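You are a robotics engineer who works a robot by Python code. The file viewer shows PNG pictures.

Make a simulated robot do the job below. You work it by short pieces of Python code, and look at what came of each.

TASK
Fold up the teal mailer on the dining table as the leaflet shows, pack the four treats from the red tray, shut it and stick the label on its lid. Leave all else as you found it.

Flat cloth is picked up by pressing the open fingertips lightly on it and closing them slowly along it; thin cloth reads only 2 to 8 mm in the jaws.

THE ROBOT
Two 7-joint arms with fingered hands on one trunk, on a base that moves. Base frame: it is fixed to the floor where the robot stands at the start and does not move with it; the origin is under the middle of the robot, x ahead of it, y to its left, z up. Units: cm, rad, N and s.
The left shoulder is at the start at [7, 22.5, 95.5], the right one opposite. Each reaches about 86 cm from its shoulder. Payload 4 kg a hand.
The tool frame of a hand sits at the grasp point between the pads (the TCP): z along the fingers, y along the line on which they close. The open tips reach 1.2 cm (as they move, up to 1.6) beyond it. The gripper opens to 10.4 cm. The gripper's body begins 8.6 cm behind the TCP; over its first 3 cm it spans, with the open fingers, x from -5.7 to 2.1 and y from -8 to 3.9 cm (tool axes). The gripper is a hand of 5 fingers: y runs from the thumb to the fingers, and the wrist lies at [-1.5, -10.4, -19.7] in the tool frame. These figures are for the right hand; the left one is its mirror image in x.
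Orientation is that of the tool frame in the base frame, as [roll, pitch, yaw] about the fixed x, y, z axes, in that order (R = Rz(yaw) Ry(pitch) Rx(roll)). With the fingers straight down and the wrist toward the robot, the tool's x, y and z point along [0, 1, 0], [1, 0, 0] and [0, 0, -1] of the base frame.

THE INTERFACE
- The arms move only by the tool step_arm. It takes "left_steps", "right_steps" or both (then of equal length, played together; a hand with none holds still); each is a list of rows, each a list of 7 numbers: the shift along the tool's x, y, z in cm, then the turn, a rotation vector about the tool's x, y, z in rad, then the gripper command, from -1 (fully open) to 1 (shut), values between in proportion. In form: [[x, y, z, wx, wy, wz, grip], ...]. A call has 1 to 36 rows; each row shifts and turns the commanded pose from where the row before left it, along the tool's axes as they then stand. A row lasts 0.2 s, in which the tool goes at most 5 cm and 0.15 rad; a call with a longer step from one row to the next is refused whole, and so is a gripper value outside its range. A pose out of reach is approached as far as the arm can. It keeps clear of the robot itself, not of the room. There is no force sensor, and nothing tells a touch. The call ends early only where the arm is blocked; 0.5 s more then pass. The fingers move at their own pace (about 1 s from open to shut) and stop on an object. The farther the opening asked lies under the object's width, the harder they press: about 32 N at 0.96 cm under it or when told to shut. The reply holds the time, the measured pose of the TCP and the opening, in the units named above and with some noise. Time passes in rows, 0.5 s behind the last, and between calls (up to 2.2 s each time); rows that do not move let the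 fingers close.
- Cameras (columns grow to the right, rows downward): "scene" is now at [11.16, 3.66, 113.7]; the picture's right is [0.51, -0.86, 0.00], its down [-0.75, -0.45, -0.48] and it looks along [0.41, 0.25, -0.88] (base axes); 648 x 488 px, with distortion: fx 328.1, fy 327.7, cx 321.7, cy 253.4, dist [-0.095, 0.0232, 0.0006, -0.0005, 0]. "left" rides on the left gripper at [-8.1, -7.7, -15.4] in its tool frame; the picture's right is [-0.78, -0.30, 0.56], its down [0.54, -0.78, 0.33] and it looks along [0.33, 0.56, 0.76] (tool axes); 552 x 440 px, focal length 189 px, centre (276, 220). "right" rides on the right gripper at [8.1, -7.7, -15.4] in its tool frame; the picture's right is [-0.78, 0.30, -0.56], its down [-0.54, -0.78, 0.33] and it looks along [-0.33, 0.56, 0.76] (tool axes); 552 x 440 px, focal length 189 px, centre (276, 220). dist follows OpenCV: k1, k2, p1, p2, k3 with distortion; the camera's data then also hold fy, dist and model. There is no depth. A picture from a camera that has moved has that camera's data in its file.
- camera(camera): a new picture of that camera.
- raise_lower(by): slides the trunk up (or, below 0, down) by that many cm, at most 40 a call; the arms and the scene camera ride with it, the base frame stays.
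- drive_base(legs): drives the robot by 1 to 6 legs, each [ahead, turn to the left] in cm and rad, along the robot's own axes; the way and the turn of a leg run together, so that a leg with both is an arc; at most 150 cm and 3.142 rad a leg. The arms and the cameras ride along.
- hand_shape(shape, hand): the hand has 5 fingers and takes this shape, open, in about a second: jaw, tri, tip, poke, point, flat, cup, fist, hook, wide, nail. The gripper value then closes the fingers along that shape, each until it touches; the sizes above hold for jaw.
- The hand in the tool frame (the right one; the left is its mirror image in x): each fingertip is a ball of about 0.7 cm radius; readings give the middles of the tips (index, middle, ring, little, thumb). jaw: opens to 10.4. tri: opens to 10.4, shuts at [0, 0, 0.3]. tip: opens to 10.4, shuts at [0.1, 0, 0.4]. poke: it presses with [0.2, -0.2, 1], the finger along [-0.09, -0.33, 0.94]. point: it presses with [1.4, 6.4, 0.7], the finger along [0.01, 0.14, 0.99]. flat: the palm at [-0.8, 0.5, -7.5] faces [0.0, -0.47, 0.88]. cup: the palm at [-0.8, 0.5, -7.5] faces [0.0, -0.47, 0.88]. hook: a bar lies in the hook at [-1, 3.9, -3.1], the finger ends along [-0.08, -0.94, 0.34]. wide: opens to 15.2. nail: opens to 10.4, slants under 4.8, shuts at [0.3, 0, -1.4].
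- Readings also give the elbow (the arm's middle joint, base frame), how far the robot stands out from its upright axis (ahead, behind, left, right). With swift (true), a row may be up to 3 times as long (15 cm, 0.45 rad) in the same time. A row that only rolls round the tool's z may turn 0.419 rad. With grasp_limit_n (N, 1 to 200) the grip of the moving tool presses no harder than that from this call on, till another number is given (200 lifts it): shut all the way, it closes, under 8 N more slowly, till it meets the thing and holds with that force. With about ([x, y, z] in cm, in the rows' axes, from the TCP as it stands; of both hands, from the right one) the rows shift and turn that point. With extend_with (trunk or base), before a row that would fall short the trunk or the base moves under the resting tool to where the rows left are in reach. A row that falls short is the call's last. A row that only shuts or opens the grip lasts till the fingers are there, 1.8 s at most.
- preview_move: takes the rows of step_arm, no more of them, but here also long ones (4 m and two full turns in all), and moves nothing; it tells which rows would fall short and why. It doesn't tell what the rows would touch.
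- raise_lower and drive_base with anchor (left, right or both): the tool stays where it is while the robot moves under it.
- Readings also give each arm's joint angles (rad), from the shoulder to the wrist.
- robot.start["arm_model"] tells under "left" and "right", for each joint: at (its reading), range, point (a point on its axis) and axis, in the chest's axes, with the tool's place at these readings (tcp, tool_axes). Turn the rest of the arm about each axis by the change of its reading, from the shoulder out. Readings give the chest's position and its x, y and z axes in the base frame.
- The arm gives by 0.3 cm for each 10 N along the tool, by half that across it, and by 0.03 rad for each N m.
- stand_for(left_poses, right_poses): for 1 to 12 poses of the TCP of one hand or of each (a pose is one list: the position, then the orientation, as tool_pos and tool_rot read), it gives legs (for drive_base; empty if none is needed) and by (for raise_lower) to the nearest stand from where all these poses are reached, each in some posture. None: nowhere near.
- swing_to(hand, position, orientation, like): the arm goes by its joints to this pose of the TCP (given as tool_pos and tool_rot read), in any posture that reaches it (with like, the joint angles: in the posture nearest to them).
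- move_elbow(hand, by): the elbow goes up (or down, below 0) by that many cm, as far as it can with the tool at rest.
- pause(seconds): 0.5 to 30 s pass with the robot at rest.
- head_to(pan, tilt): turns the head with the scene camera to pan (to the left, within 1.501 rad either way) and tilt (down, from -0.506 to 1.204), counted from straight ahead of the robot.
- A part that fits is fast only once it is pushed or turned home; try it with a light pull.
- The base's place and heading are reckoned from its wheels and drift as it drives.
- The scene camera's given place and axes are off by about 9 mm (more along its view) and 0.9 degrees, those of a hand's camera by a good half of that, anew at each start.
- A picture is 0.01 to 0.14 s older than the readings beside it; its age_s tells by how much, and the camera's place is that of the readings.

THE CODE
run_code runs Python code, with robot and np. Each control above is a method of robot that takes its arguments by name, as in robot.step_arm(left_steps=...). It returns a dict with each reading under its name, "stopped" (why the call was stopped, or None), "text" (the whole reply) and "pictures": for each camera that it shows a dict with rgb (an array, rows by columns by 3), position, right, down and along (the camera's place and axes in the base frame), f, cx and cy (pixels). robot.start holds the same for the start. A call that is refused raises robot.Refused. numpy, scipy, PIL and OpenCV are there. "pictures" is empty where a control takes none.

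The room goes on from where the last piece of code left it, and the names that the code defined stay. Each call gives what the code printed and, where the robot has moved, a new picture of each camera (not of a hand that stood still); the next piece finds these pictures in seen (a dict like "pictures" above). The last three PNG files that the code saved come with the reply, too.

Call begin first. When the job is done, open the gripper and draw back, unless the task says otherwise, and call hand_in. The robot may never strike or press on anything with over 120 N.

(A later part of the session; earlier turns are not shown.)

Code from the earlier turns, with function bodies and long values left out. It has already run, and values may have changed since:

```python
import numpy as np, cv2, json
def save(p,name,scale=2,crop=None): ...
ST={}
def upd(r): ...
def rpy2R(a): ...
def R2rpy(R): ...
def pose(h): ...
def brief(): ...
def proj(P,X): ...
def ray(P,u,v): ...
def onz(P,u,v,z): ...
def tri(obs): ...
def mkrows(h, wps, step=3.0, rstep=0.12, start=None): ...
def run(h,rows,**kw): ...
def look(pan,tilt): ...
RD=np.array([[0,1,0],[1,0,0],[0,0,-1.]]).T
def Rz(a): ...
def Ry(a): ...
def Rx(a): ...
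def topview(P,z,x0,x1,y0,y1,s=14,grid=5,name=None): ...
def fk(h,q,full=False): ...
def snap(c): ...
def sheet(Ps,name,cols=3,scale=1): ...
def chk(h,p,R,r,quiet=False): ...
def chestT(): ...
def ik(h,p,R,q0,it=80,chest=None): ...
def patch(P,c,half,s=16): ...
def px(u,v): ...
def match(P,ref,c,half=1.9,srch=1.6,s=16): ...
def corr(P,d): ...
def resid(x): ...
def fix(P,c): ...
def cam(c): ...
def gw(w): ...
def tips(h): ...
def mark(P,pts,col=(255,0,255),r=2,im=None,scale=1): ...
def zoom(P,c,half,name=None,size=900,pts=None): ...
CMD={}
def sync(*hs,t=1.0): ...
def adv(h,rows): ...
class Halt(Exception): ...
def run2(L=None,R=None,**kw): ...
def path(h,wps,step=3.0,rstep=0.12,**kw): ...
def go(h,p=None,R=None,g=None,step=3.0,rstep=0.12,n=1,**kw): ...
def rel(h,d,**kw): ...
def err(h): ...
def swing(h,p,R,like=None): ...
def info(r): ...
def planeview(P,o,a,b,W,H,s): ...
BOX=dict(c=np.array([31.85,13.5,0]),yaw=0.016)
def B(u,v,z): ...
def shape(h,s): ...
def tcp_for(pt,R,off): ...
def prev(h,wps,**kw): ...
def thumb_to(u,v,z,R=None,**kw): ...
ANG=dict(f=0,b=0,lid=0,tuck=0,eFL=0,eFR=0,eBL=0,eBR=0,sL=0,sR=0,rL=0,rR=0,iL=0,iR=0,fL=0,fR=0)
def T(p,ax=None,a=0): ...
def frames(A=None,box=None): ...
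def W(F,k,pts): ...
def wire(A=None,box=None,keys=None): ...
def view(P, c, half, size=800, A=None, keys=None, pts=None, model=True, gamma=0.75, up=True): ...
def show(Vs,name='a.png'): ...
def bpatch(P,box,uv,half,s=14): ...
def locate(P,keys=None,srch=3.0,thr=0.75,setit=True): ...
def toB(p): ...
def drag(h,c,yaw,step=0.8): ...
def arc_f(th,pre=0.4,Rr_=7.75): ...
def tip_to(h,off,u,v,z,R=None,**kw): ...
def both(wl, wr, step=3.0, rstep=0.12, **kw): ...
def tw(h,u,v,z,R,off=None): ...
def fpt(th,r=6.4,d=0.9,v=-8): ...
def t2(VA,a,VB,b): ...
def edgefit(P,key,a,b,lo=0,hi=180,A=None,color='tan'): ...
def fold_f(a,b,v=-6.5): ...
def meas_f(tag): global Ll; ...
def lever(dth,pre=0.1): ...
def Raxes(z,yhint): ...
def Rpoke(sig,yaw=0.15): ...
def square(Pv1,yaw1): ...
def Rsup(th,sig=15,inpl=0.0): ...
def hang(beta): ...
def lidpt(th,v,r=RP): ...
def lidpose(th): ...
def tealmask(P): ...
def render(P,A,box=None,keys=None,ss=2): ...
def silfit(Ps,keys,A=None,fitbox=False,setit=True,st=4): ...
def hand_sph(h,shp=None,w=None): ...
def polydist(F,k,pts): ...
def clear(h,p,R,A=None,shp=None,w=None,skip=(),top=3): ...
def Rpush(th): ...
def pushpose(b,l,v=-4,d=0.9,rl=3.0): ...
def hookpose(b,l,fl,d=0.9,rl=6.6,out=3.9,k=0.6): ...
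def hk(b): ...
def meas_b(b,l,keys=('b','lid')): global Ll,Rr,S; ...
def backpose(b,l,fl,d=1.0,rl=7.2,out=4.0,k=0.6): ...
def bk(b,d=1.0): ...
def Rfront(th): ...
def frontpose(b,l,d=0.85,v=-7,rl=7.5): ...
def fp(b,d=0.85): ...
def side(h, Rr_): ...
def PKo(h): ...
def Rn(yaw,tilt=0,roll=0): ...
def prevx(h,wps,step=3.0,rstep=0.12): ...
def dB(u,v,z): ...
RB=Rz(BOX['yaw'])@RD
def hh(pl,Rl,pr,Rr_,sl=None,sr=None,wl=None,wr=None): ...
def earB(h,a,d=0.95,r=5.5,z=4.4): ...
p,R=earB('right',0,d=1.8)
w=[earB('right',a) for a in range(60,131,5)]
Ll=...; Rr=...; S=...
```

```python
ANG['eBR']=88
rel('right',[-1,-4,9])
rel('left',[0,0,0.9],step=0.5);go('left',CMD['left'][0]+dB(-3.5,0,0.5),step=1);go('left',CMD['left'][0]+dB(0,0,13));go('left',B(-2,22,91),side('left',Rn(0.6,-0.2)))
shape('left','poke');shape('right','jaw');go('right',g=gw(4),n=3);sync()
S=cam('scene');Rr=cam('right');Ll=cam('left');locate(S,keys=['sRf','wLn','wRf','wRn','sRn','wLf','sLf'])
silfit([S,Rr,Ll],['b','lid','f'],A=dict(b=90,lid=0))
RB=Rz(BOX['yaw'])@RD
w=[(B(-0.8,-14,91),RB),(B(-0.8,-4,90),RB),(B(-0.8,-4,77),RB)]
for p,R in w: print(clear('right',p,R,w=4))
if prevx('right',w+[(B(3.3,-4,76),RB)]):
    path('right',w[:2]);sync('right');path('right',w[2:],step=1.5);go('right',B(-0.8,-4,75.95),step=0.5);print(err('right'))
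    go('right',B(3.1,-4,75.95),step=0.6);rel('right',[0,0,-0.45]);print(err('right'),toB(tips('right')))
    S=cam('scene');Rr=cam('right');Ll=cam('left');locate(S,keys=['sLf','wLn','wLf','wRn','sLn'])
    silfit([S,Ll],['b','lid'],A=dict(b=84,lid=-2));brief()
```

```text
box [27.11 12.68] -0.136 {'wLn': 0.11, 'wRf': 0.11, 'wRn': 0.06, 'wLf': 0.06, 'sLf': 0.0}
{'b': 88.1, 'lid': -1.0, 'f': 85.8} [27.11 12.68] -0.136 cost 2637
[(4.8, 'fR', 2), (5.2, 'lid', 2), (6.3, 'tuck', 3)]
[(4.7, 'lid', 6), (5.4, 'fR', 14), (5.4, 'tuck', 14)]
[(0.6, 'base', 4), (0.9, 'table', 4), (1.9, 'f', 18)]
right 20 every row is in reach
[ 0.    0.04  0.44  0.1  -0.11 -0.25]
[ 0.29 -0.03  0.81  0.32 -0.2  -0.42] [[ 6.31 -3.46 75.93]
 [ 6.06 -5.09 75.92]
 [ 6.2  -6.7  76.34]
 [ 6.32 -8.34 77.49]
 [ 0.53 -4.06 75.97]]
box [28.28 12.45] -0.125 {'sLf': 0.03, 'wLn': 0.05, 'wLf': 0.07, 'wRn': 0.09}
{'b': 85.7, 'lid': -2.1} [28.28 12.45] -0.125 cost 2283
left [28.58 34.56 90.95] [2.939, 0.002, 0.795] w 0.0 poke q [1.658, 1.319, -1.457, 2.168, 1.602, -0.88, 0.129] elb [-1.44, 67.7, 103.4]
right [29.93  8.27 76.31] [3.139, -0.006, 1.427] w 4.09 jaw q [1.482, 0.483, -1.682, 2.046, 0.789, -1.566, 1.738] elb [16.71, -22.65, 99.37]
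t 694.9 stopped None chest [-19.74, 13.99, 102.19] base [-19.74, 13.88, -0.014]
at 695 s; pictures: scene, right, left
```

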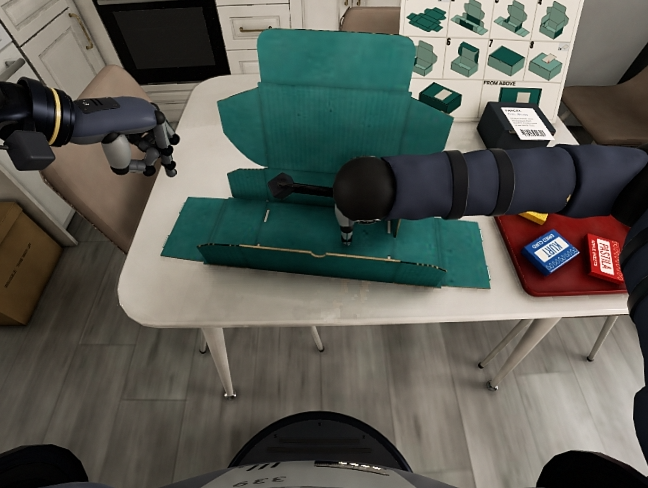

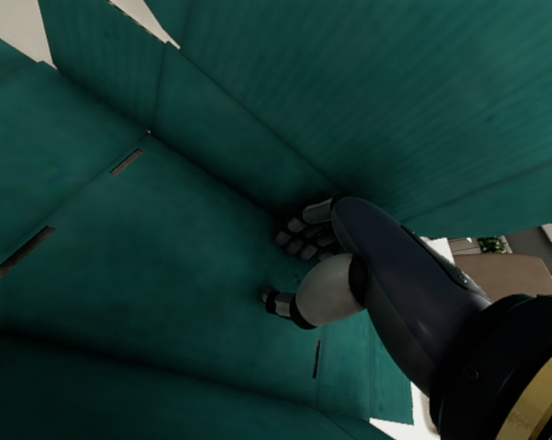

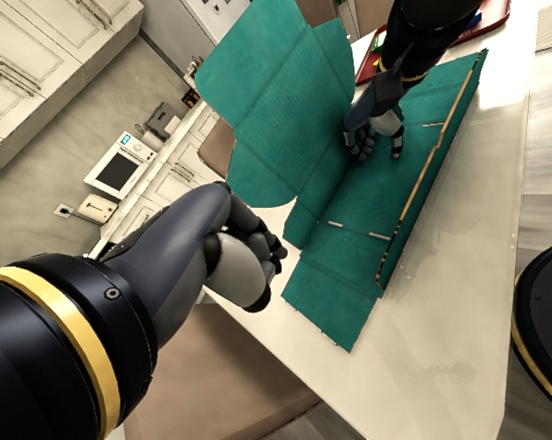

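```python
print(toB(pose('right')[0]))
rel('right',[0,0,1.3],step=0.7);pb=toB(pose('right')[0]);go('right',CMD['right'][0]+dB(2.95-pb[0],0,0),step=0.3);rel('right',[0,0,-1.35],step=0.5)
S=cam('scene');Ll=cam('left');locate(S,keys=['sLf','wLn','wLf','wRn','sLn']);print(toB(pose('right')[0]),err('right'))
silfit([S,Ll],['b','lid'],A=dict(b=84,lid=-2))
for a in (0,45,90,135): print(a,hh(*earB('left',a),*CMD['right']),clear('left',*earB('left',a),dict(eBL=a),skip=[0,1]))
p,R=earB('left',0,d=1.8)
w=[(p+dB(0,7,5),R),(p+dB(0,4,0.3),R),(p,R)]
if prevx('left',w+[earB('left',a) for a in range(0,136,10)],4,0.15):
    path('left',w[:1]);sync('left');path('left',w[1:],step=1.5);brief()
    Ll=cam('left');show([view(Ll,B(8,16,80),9,700,pts=tips('left')[:1])])
```

```text
[ 2.15 -3.94 76.31]
box [29.13 12.1 ] -0.09 {'sLf': 0.02, 'wLn': 0.07, 'wLf': 0.08, 'wRn': 0.05}
[ 1.89 -3.75 76.29] [ 0.08  0.02  0.84  0.35 -0.01 -0.36]
{'b': 86.8, 'lid': -1.4} [29.13 12.1 ] -0.09 cost 2065
0 (17.0, 17, 31) [(0.8, 'eBL', 2), (1.4, 'fL', 17), (4.7, 'b', 8)]
45 (13.3, 17, 31) [(0.9, 'eBL', 2), (1.0, 'fL', 9), (3.7, 'b', 8)]
90 (8.4, 28, 31) [(0.6, 'eBL', 2), (0.8, 'fL', 10), (2.6, 'b', 9)]
135 (2.2, 28, 31) [(0.2, 'fL', 10), (0.5, 'lid', 9), (0.6, 'eBL', 2)]
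left 24 every row is in reach
left [40.68 28.62 79.76] [2.563, 0.0, 0.035] w 0.0 poke q [1.121, 0.731, -1.133, 1.117, 2.435, -1.211, -1.475] elb [11.69, 56.62, 92.27]
right [30.72  8.2  76.28] [-3.139, -0.006, 1.43] w 4.19 jaw q [1.477, 0.483, -1.682, 2.009, 0.787, -1.538, 1.709] elb [16.75, -22.6, 99.81]
t 703.8 stopped None chest [-19.65, 14.13, 102.62] base [-19.74, 13.88, -0.014]
at 704 s; pictures: scene, right, left, a.png
```

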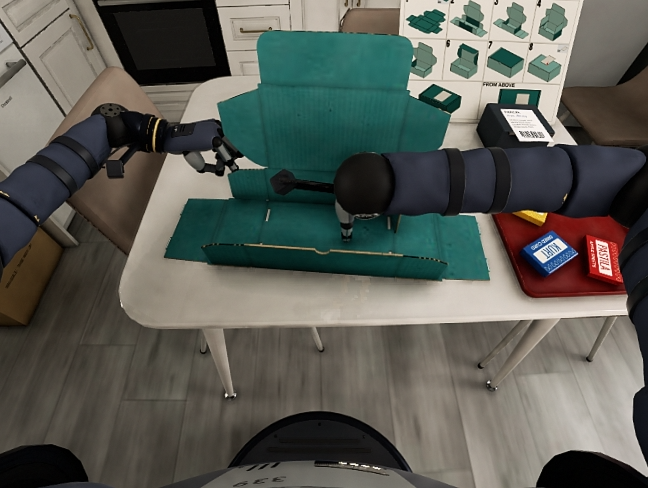

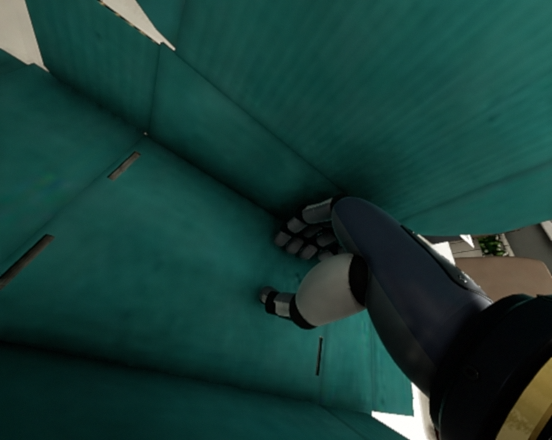

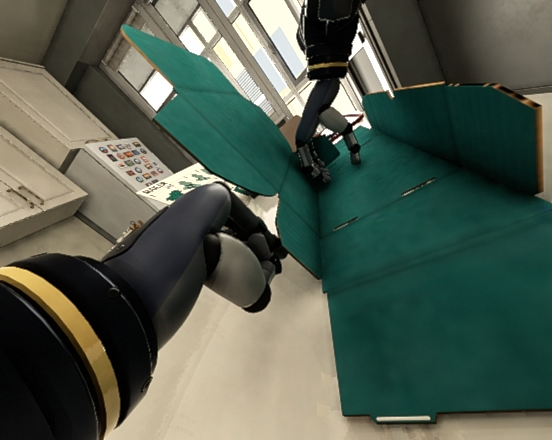

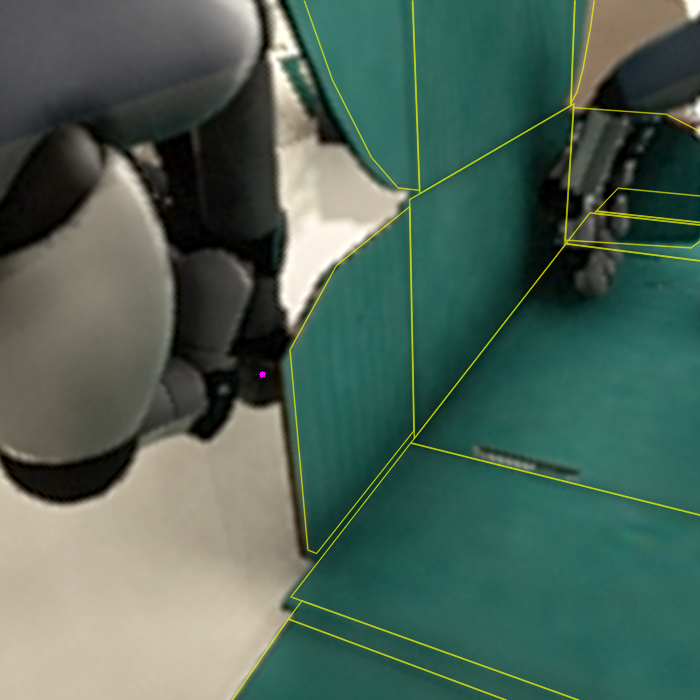

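```python
path('left',[earB('left',a) for a in range(0,56,5)],step=1.0,rstep=0.06)
S=cam('scene');Rr=cam('right');Ll=cam('left');locate(S,keys=['sLf','wLn','wLf','wRn','sLn'])
silfit([S,Rr,Ll],['b','lid'],A=dict(eBL=54))
show([view(Rr,B(5,12,80),10,700,A=dict(eBL=54)),view(Ll,B(5,14,80),10,700,A=dict(eBL=54),pts=tips('left')[:1])]);print(ST['left_joint angles'])
```

```text
box [29.09 12.14] -0.086 {'sLf': 0.0, 'wLn': 0.08, 'wLf': 0.09, 'wRn': 0.07}
{'b': 86.9, 'lid': -3.0} [29.09 12.14] -0.086 cost 4785
[1.138, 1.031, -1.29, 1.726, 2.189, -0.667, -0.902]
at 707 s; pictures: scene, right, left, a.png
```

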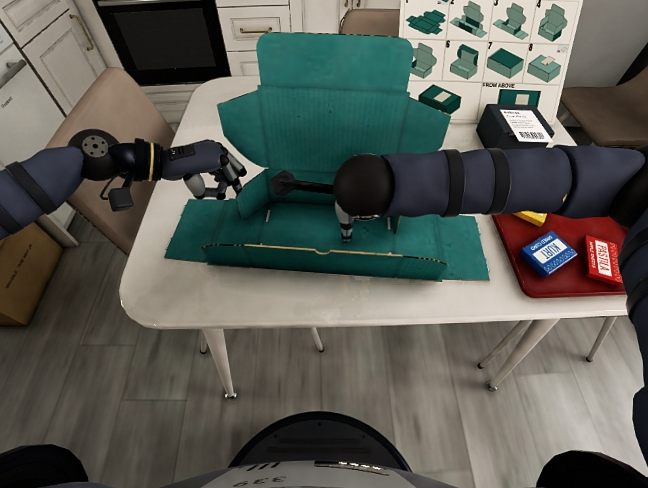

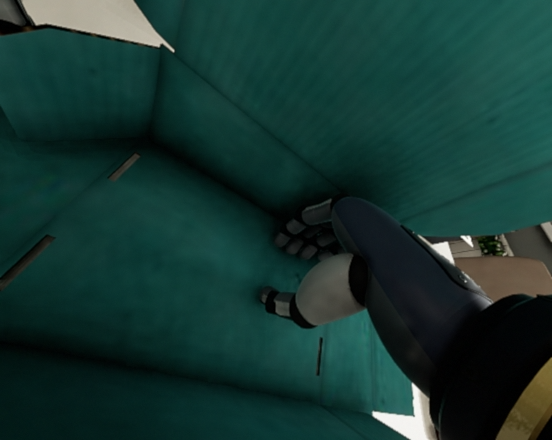

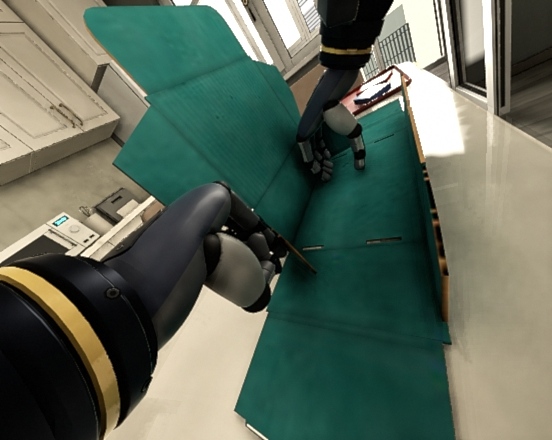

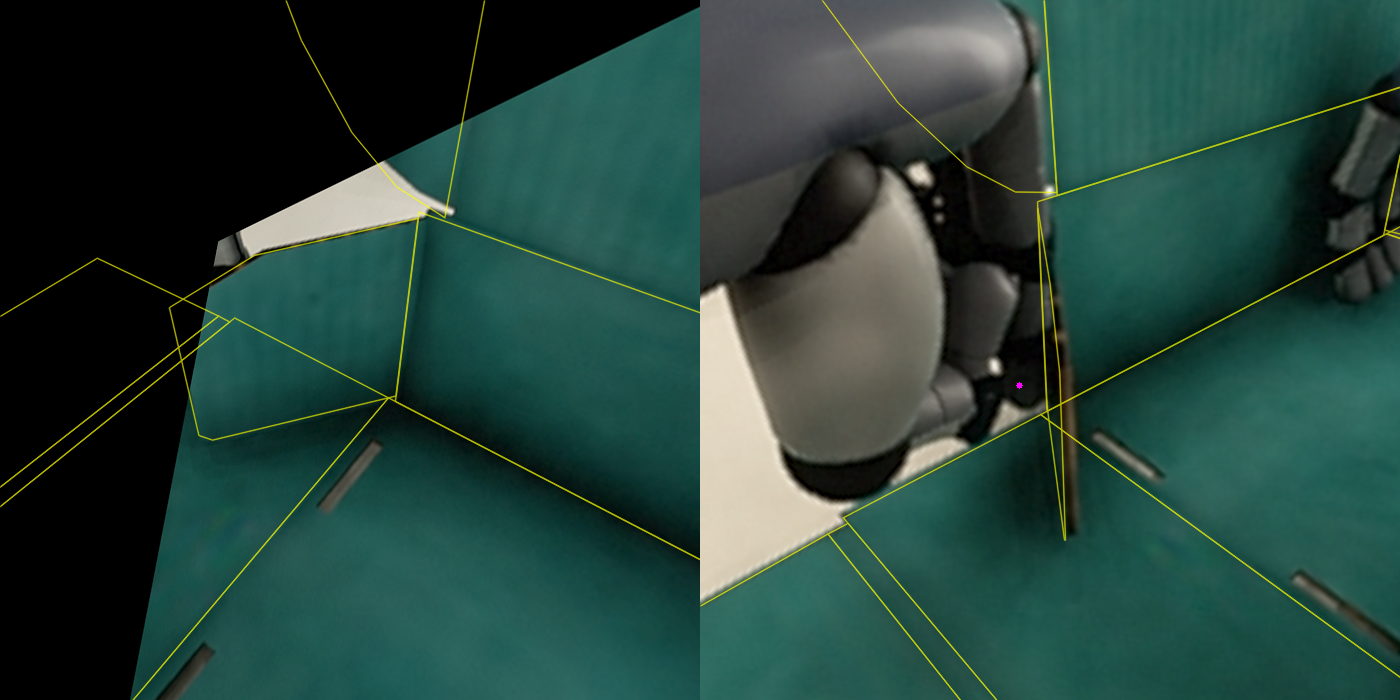

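```python
w=[earB('left',a) for a in list(range(60,126,5))+[129]]
if prevx('left',w,1.0,0.06):
    path('left',w,step=1.0,rstep=0.06);print(ST['left_joint angles'])
    S=cam('scene');Rr=cam('right');Ll=cam('left');locate(S,keys=['sLf','wLn','wLf','wRn','sLn'])
    print(edgefit(Ll,'eBL',(0.8,7.1),(6,7.1),100,160))
    V0=view(Ll,B(5,9,79),8,600,A=dict(eBL=130))
    path('left',[earB('left',a) for a in range(125,69,-5)],step=1.0,rstep=0.06);upd(robot.pause(seconds=1))
    S=cam('scene');Rr=cam('right');Ll=cam('left')
    a=edgefit(Ll,'eBL',(0.8,7.1),(6,7.1),60,120);print(a);ANG['eBL']=a[0]
    show([V0,view(Ll,B(4,12,79),8,600),view(Rr,B(4,12,79),8,600)])
```

```text
left 15 every row is in reach
[1.319, 0.935, -1.518, 2.087, 0.819, -0.67, 0.81]
box [29.11 12.11] -0.089 {'sLf': 0.0, 'wLn': 0.0, 'wRn': 0.0}
(np.float64(129.0), 0.047)
(np.float64(87.0), 0.08)
at 715 s; pictures: scene, left, a.png
```

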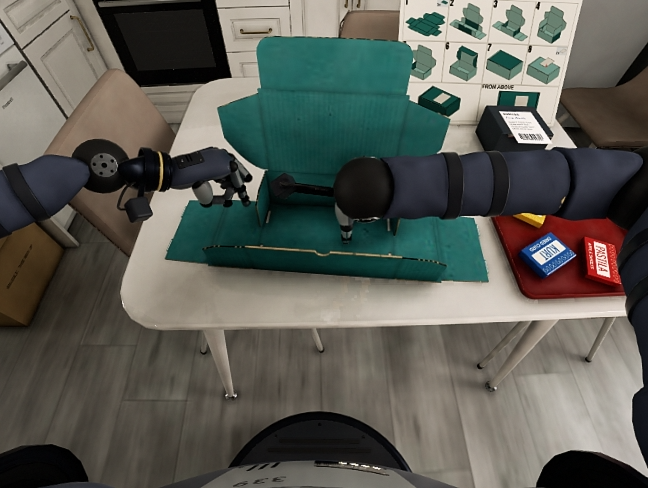

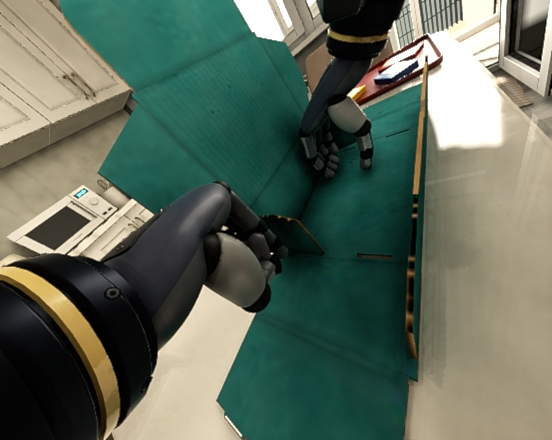

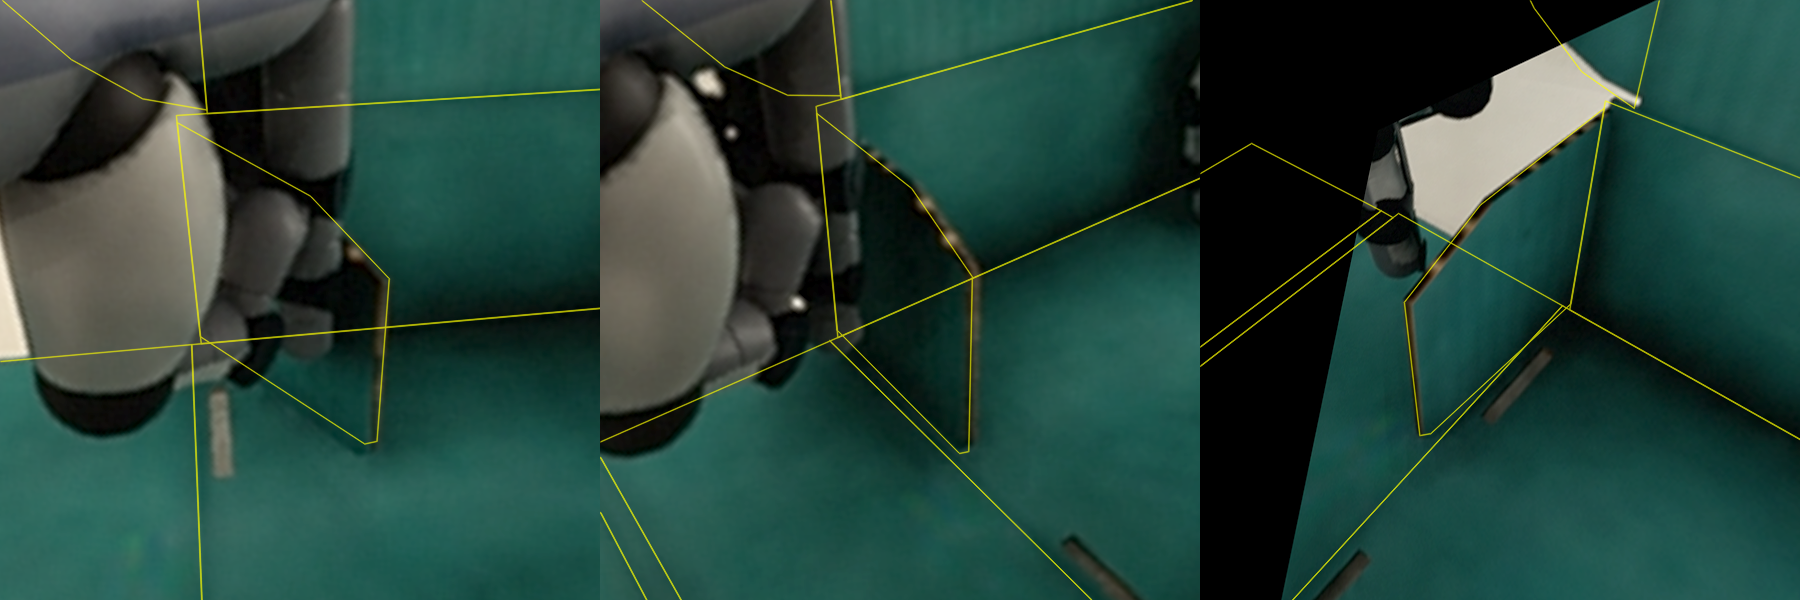

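```python
go('left',CMD['left'][0]+dB(-1,5,8))
rel('right',[0,0,1.5],step=0.7);pb=toB(pose('right')[0]);go('right',CMD['right'][0]+dB(-2.3-pb[0],0,0),step=0.7)
def earF(h,a,d=0.95,r=5.4,z=4.9):
    n='R' if h=='right' else 'L';s=-1 if h=='right' else 1
    pt=W(frames({'eF'+n:a}),'eF'+n,[(-z,r*s,-d)])[0]
    R=side(h,Rn(np.interp(a,[0,90,135],[1.05,1.35,1.5]),np.interp(a,[0,90,135],[-0.2,-0.2,-0.15])))
    return tcp_for(pt,R,PKo(h)),R
p,R=earF('left',0,2.2);go('left',p+[0,0,7],R);sync('left')
for k in range(4):
    S=cam('scene');Rr=cam('right');Ll=cam('left');locate(S,keys=['sLf','wLn','wLf','wRn','sLn'])
    print(toB(pose('right')[0]),edgefit(Ll,'f',(-7.65,-11),(-7.65,11),60,110))
    if k<3: go('right',CMD['right'][0]+dB(-0.35,0,0),step=0.3)
show([view(Ll,B(-7,-3,80),9,700),view(Rr,B(-6,0,80),10,700)])
q=ST['left_joint angles']
for a in (0,45,90,130):
    q,e=ik('left',*earF('left',a),q);print(a,hh(*earF('left',a),*CMD['right']),clear('left',*earF('left',a),dict(eFL=a),skip=[0]),q)
```

```text
box [29.13 12.08] -0.088 {'wLn': 0.04, 'wRn': 0.04}
[-2.34 -3.81 76.97] (np.float64(84.5), 0.122)
box [29.13 12.12] -0.088 {'wLn': 0.04, 'wRn': 0.04}
[-2.65 -3.78 76.82] (np.float64(84.5), 0.123)
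box [29.13 12.08] -0.088 {'wLn': 0.04, 'wRn': 0.04}
[-2.92 -3.77 76.99] (np.float64(84.5), 0.118)
box [29.13 12.12] -0.088 {'wLn': 0.04, 'wRn': 0.04}
[-3.32 -3.87 76.86] (np.float64(81.5), 0.13)
0 (8.8, 17, 31) [(-0.2, 'eFL', 1), (3.4, 'f', 2), (5.8, 'sL', 1)] [ 1.37  1.33 -1.5   2.28  1.66 -0.68 -0.28]
45 (9.2, 17, 31) [(-0.3, 'eFL', 1), (4.0, 'f', 2), (4.3, 'eBL', 9)] [ 1.38  1.18 -1.47  2.07  1.89 -0.77 -0.57]
90 (7.8, 17, 31) [(-0.4, 'eFL', 1), (2.4, 'eBL', 11), (4.5, 'f', 1)] [ 1.39  1.01 -1.46  1.93  1.97 -0.85 -0.7 ]
130 (5.2, 17, 31) [(-0.3, 'eFL', 1), (3.1, 'f', 5), (3.2, 'eBL', 13)] [ 1.42  0.88 -1.47  1.9   1.96 -0.92 -0.71]
at 724 s; pictures: scene, right, left, a.png
```

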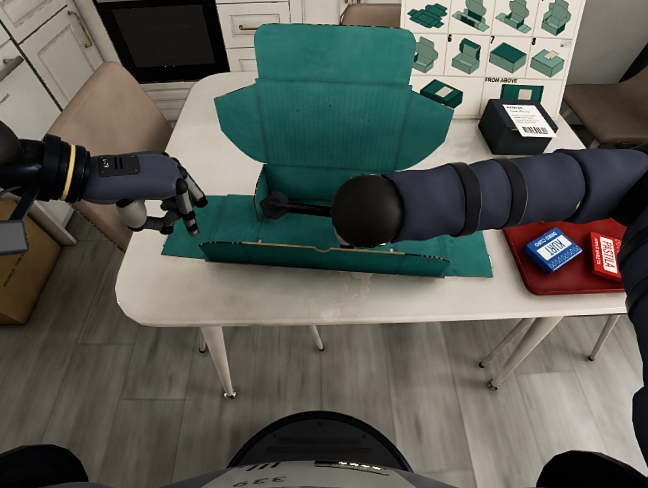

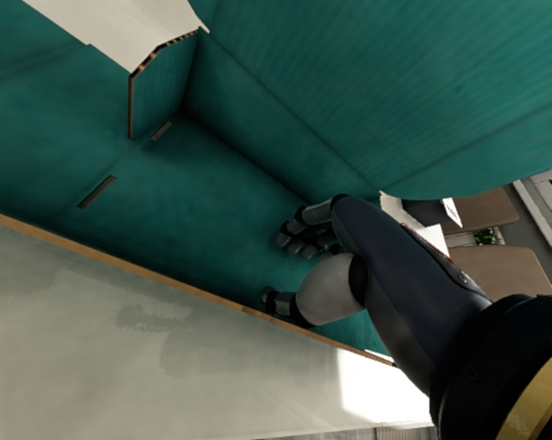

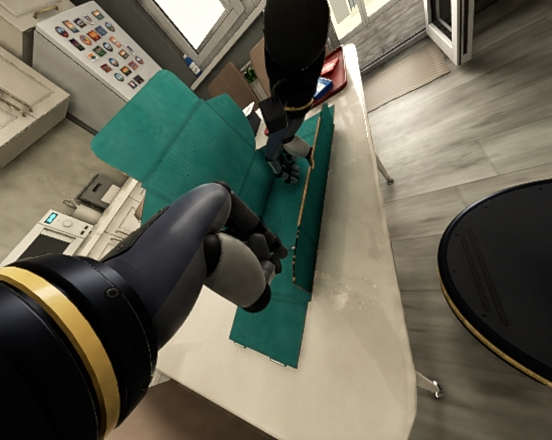

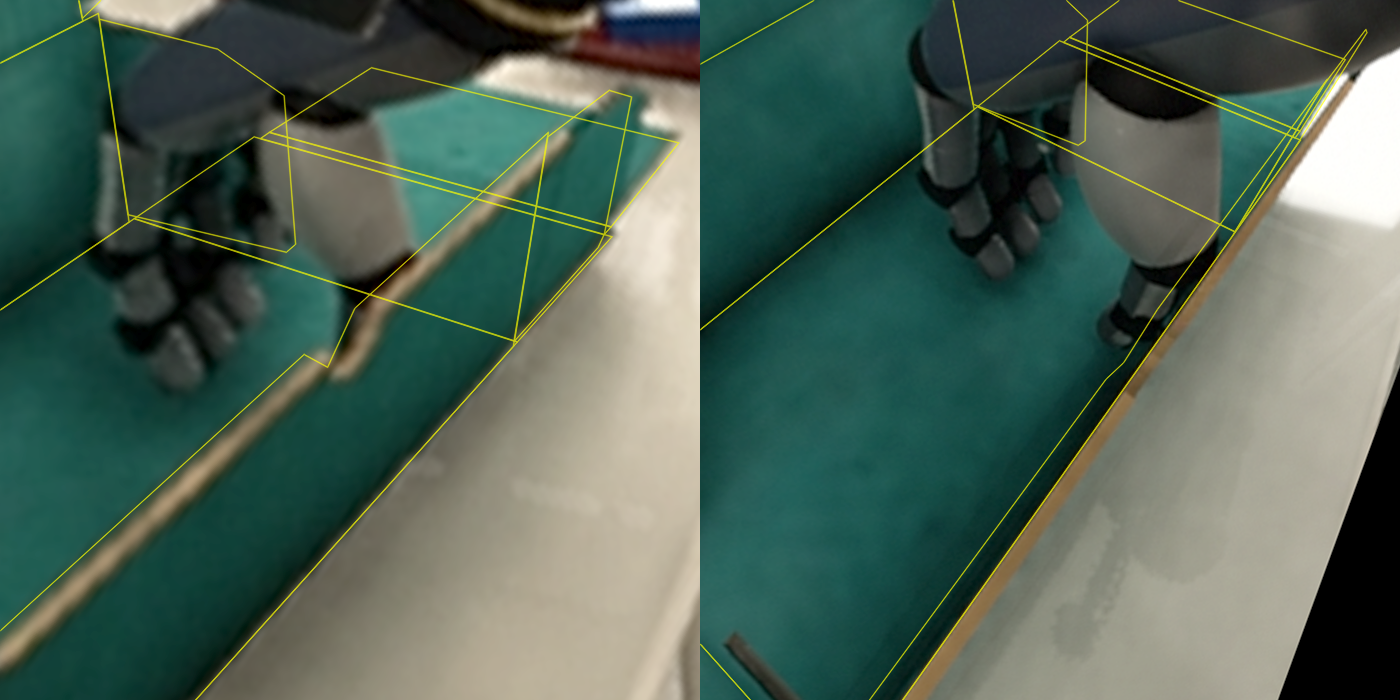

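```python
go('right',g=gw(1),n=3);go('right',B(2.9,-5,77),step=1);go('right',B(2.9,-5,75.6),step=0.5)
S=cam('scene');Ll=cam('left');locate(S,keys=['sLf','wLn','wLf','wRn','sLn']);print(edgefit(Ll,'f',(-7.65,-11),(-7.65,11),60,110),err('right'))
def fpush(th,d=0.9,v=9.8,r=6.0):
    pt=W(frames(dict(f=th)),'f',[(-r,v,-d)])[0];R=side('left',Rn(1.15,-0.35))
    return tcp_for(pt,R,PKo('left')),R
for th in (85,100,120,135): print(th,hh(*fpush(th),*CMD['right']),clear('left',*fpush(th),dict(f=th),skip=[0]),clear('right',*CMD['right'],dict(f=th),top=5))
```

```text
box [29.2  12.09] -0.086 {'sLf': 0.05, 'wLn': 0.03, 'wRn': 0.01}
(np.float64(81.5), 0.12) [ 0.08 -0.    0.77  0.11 -0.05 -0.08]
85 (4.4, 18, 31) [(-0.1, 'f', 1), (1.4, 'eFL', 11), (6.7, 'eBL', 10)] [(-0.8, 'base', 4), (-0.5, 'table', 4), (1.4, 'b', 2), (1.5, 'eBR', 14), (1.6, 'lid', 21)]
100 (3.9, 18, 31) [(0.4, 'f', 1), (1.6, 'eFL', 11), (5.8, 'eBL', 13)] [(-0.8, 'base', 4), (-0.5, 'table', 4), (1.4, 'b', 2), (1.5, 'eBR', 14), (1.6, 'lid', 21)]
120 (3.3, 17, 31) [(1.0, 'f', 1), (2.0, 'eFL', 1), (4.1, 'eBL', 13)] [(-0.8, 'base', 4), (-0.5, 'table', 4), (1.4, 'b', 2), (1.5, 'eBR', 14), (1.6, 'f', 19)]
135 (3.4, 17, 31) [(1.4, 'f', 1), (2.2, 'eFL', 1), (2.7, 'eBL', 13)] [(-0.8, 'base', 4), (-0.5, 'table', 4), (0.4, 'f', 18), (1.4, 'b', 2), (1.5, 'eBR', 14)]
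at 728 s; pictures: scene, right
```

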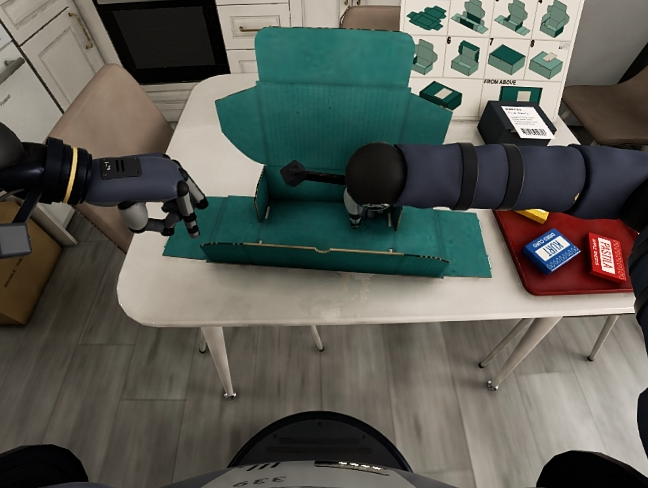

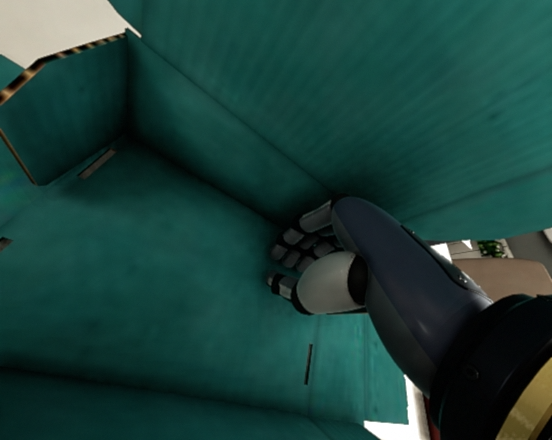

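```python
ANG['f']=81.5
go('right',CMD['right'][0]+dB(-2,0,3));go('right',B(0,-3.5,86))
RP2=side('right',Rn(1.5))
go('right',B(1.2,-3.5,86),RP2,gw(7));print(clear('right',B(1.2,-3.5,76.3),RP2,dict(f=135),w=7,top=6))
go('right',B(1.2,-3.5,77),step=1.5);go('right',B(1.2,-3.5,75.5),step=0.5);print(err('right'))
S=cam('scene');locate(S,keys=['sLf','wLn','wLf','wRn','sLn'])
def fpush(th,d=0.9,v=8.0,r=6.0):
    pt=W(frames(dict(f=th)),'f',[(-r,v,-d)])[0];R=side('left',Rn(1.1,-0.35))
    return tcp_for(pt,R,PKo('left')),R
for th in (85,110,135): print(th,hh(*fpush(th),*CMD['right']))
p,R=fpush(81.5,2.0);w=[(p+[0,0,6],R),(p,R)]
if hh(*fpush(135),*CMD['right'])[0]>1 and prevx('left',w+[fpush(t) for t in range(85,136,10)]):
    path('left',w,step=2);path('left',[fpush(t) for t in range(82,131,4)],step=1.0)
    S=cam('scene');Rr=cam('right');Ll=cam('left');locate(S,keys=['sLf','wLn','wLf','wRn','sLn'])
    print(edgefit(Rr,'f',(-7.65,-11),(-7.65,5),100,160),edgefit(Ll,'f',(-7.65,-11),(-7.65,5),100,160))
    show([view(Rr,B(-4,0,80),12,700,A=dict(f=130)),view(Ll,B(-4,3,80),10,700,A=dict(f=130))])
```

```text
[(-0.1, 'base', 4), (0.2, 'table', 4), (1.1, 'lid', 23), (1.2, 'b', 13), (1.3, 'f', 18), (2.5, 'eBR', 18)]
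[-0.01  0.05  0.88  0.41 -0.18 -0.14]
box [29.19 12.07] -0.086 {'sLf': 0.05, 'wLn': 0.04, 'wRn': 0.05}
85 (9.6, 9, 20)
110 (8.0, 8, 20)
135 (6.8, 8, 3)
left 12 every row is in reach
locate failed ['wRn']
(np.float64(134.0), 0.059) (np.float64(129.0), -0.201)
at 741 s; pictures: scene, right, left, a.png
```

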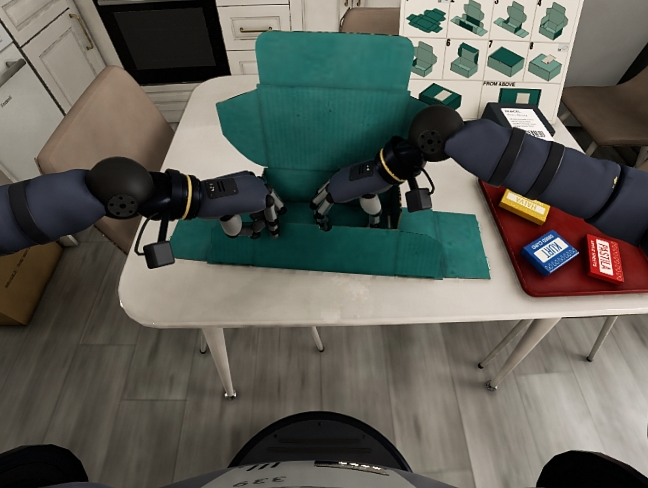

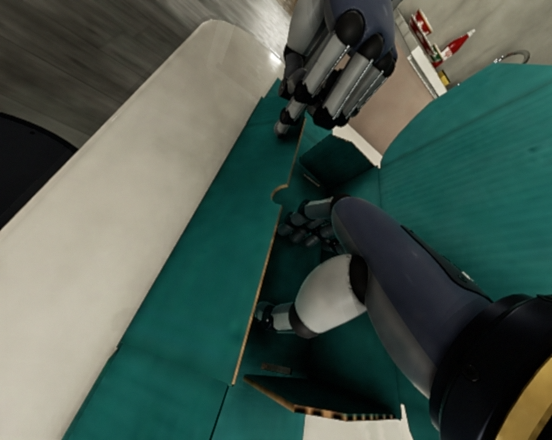

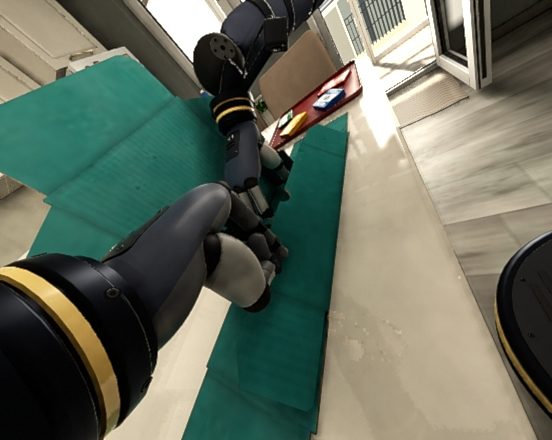

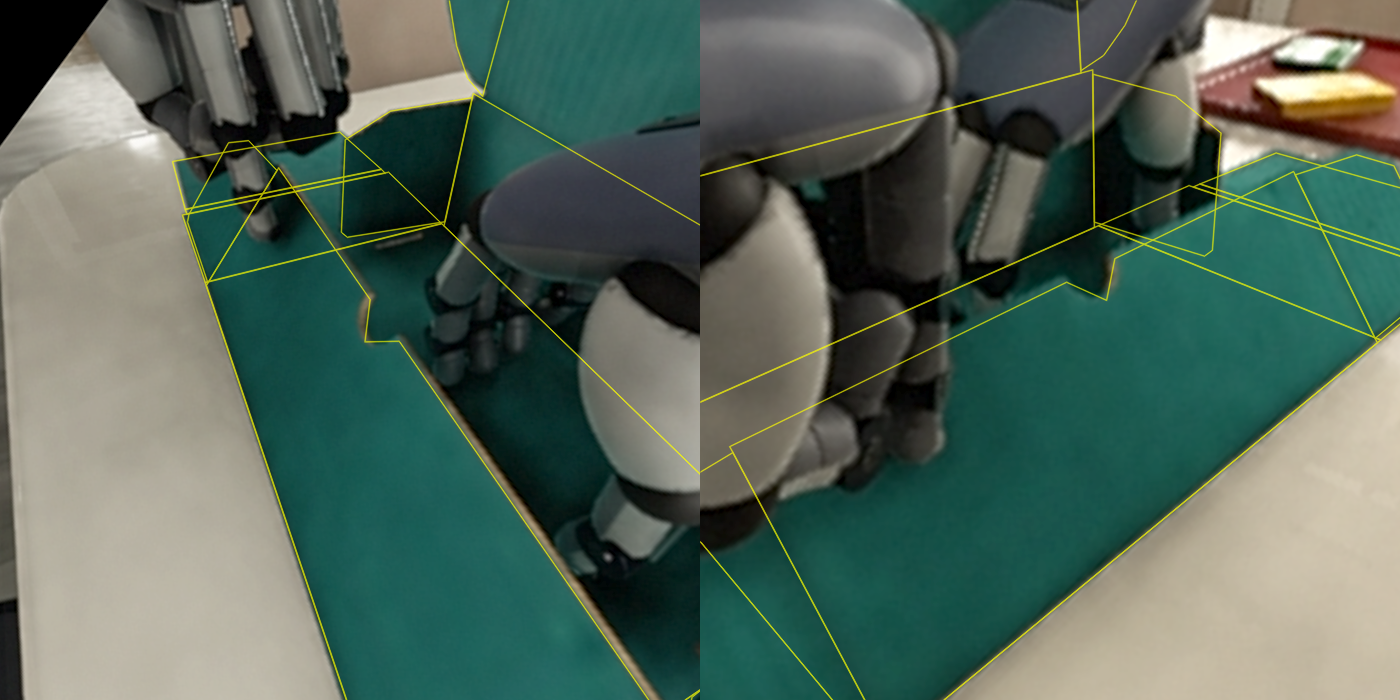

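```python
path('left',[fpush(132),fpush(134)],step=0.5)
path('left',[fpush(t) for t in range(130,77,-4)],step=1.0);upd(robot.pause(seconds=1))
S=cam('scene');Rr=cam('right');Ll=cam('left');locate(S,keys=['sLf','wLn','wLf','wRn','sLn'])
a=edgefit(Rr,'f',(-7.65,-11),(-7.65,5),70,120);print(a,edgefit(Ll,'f',(-7.65,-11),(-7.65,5),70,120));ANG['f']=a[0]
```

```text
box [29.3  12.03] -0.092 {'wLf': 0.0, 'wRn': 0.0}
(np.float64(94.0), 0.205) (np.float64(98.0), 0.08)
at 746 s; pictures: scene, left
```

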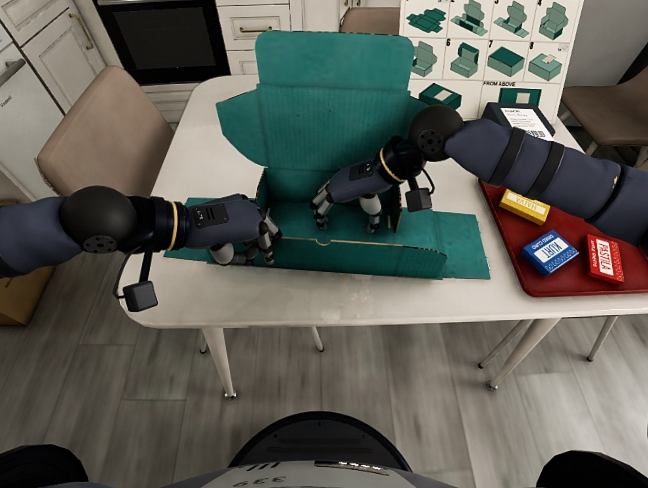

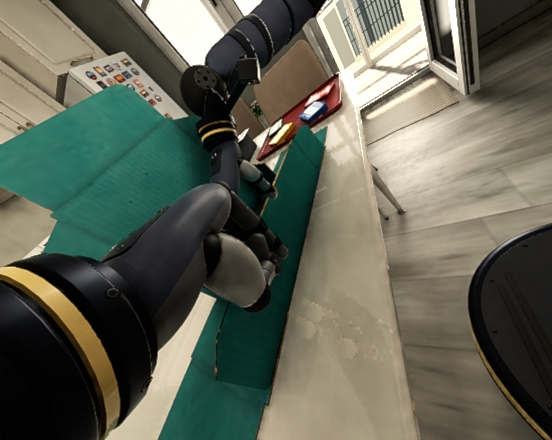

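```python
rel('left',[-0.5,2,7])
RB=Rz(BOX['yaw'])@RD
rel('right',[0,0,10]);go('right',B(0,-3.8,86.5),RB,gw(4));sync('right')
go('right',B(-0.8,-3.8,76.9),step=1.5);go('right',B(-2.7,-3.8,76.9),step=0.4);go('right',B(-2.7,-3.8,75.5),step=0.5);print(err('right'))
ANG['f']=87;p,R=earF('left',0,2.2);go('left',p+[0,0,7],R);sync('left')
S=cam('scene');Rr=cam('right');Ll=cam('left');locate(S,keys=['sLf','wLn','wLf','wRn','sLn'])
a=edgefit(Ll,'f',(-7.65,-11),(-7.65,11),60,110);print(a,edgefit(Rr,'f',(-7.65,0),(-7.65,11),60,110),toB(pose('right')[0]));ANG['f']=a[0]
```

```text
[-0.02  0.05  0.77  0.13 -0.43 -0.06]
box [29.13 12.11] -0.089 {'wLn': 0.04, 'wRn': 0.04}
(np.float64(88.0), 0.114) (np.float64(87.5), 0.209) [-2.54 -3.78 76.28]
at 759 s; pictures: scene, right, left
```

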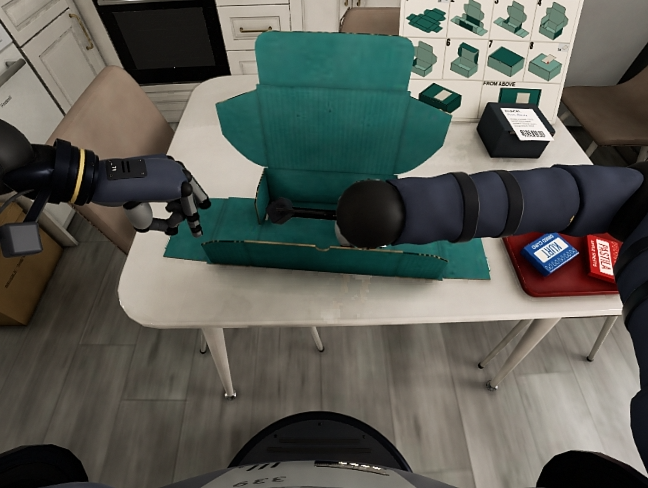

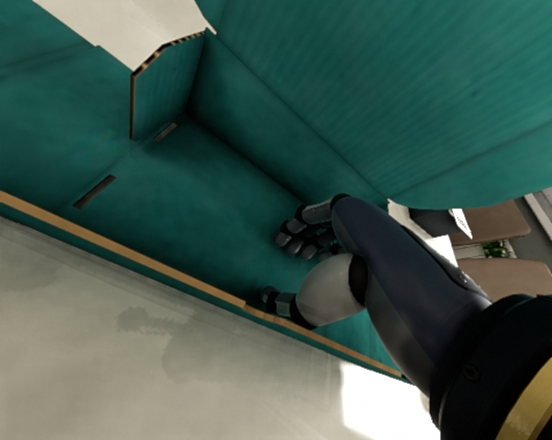

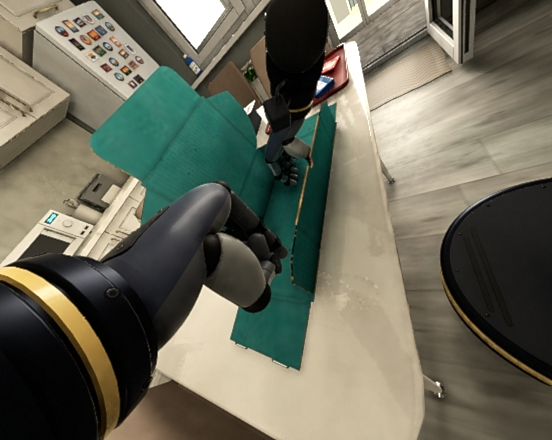

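```python
import inspect
print(BOX, ANG)
print(pose('left'), pose('right'))
```

```text
{'c': array([29.13, 12.11,  0.  ]), 'yaw': np.float64(-0.08929722904861859)} {'f': np.float64(88.0), 'b': 86.8719756603241, 'lid': -2.975701093673706, 'tuck': 3.1893737284147345, 'eFL': 0, 'eFR': 0, 'eBL': np.float64(87.0), 'eBR': 88, 'sL': 0, 'sR': 0, 'rL': 0, 'rR': 0, 'iL': 0, 'iR': 0, 'fL': 0, 'fR': -0.5348673214413537}
(array([20.85, 30.4 , 87.04]), array([[ 0.91,  0.41,  0.09],
       [ 0.42, -0.89, -0.18],
       [ 0.  ,  0.2 , -0.98]])) (array([26.27,  8.57, 76.28]), array([[ 0.09,  1.  , -0.  ],
       [ 1.  , -0.09,  0.01],
       [ 0.01, -0.  , -1.  ]]))
at 759 s; pictures: none, as the robot has not moved
```

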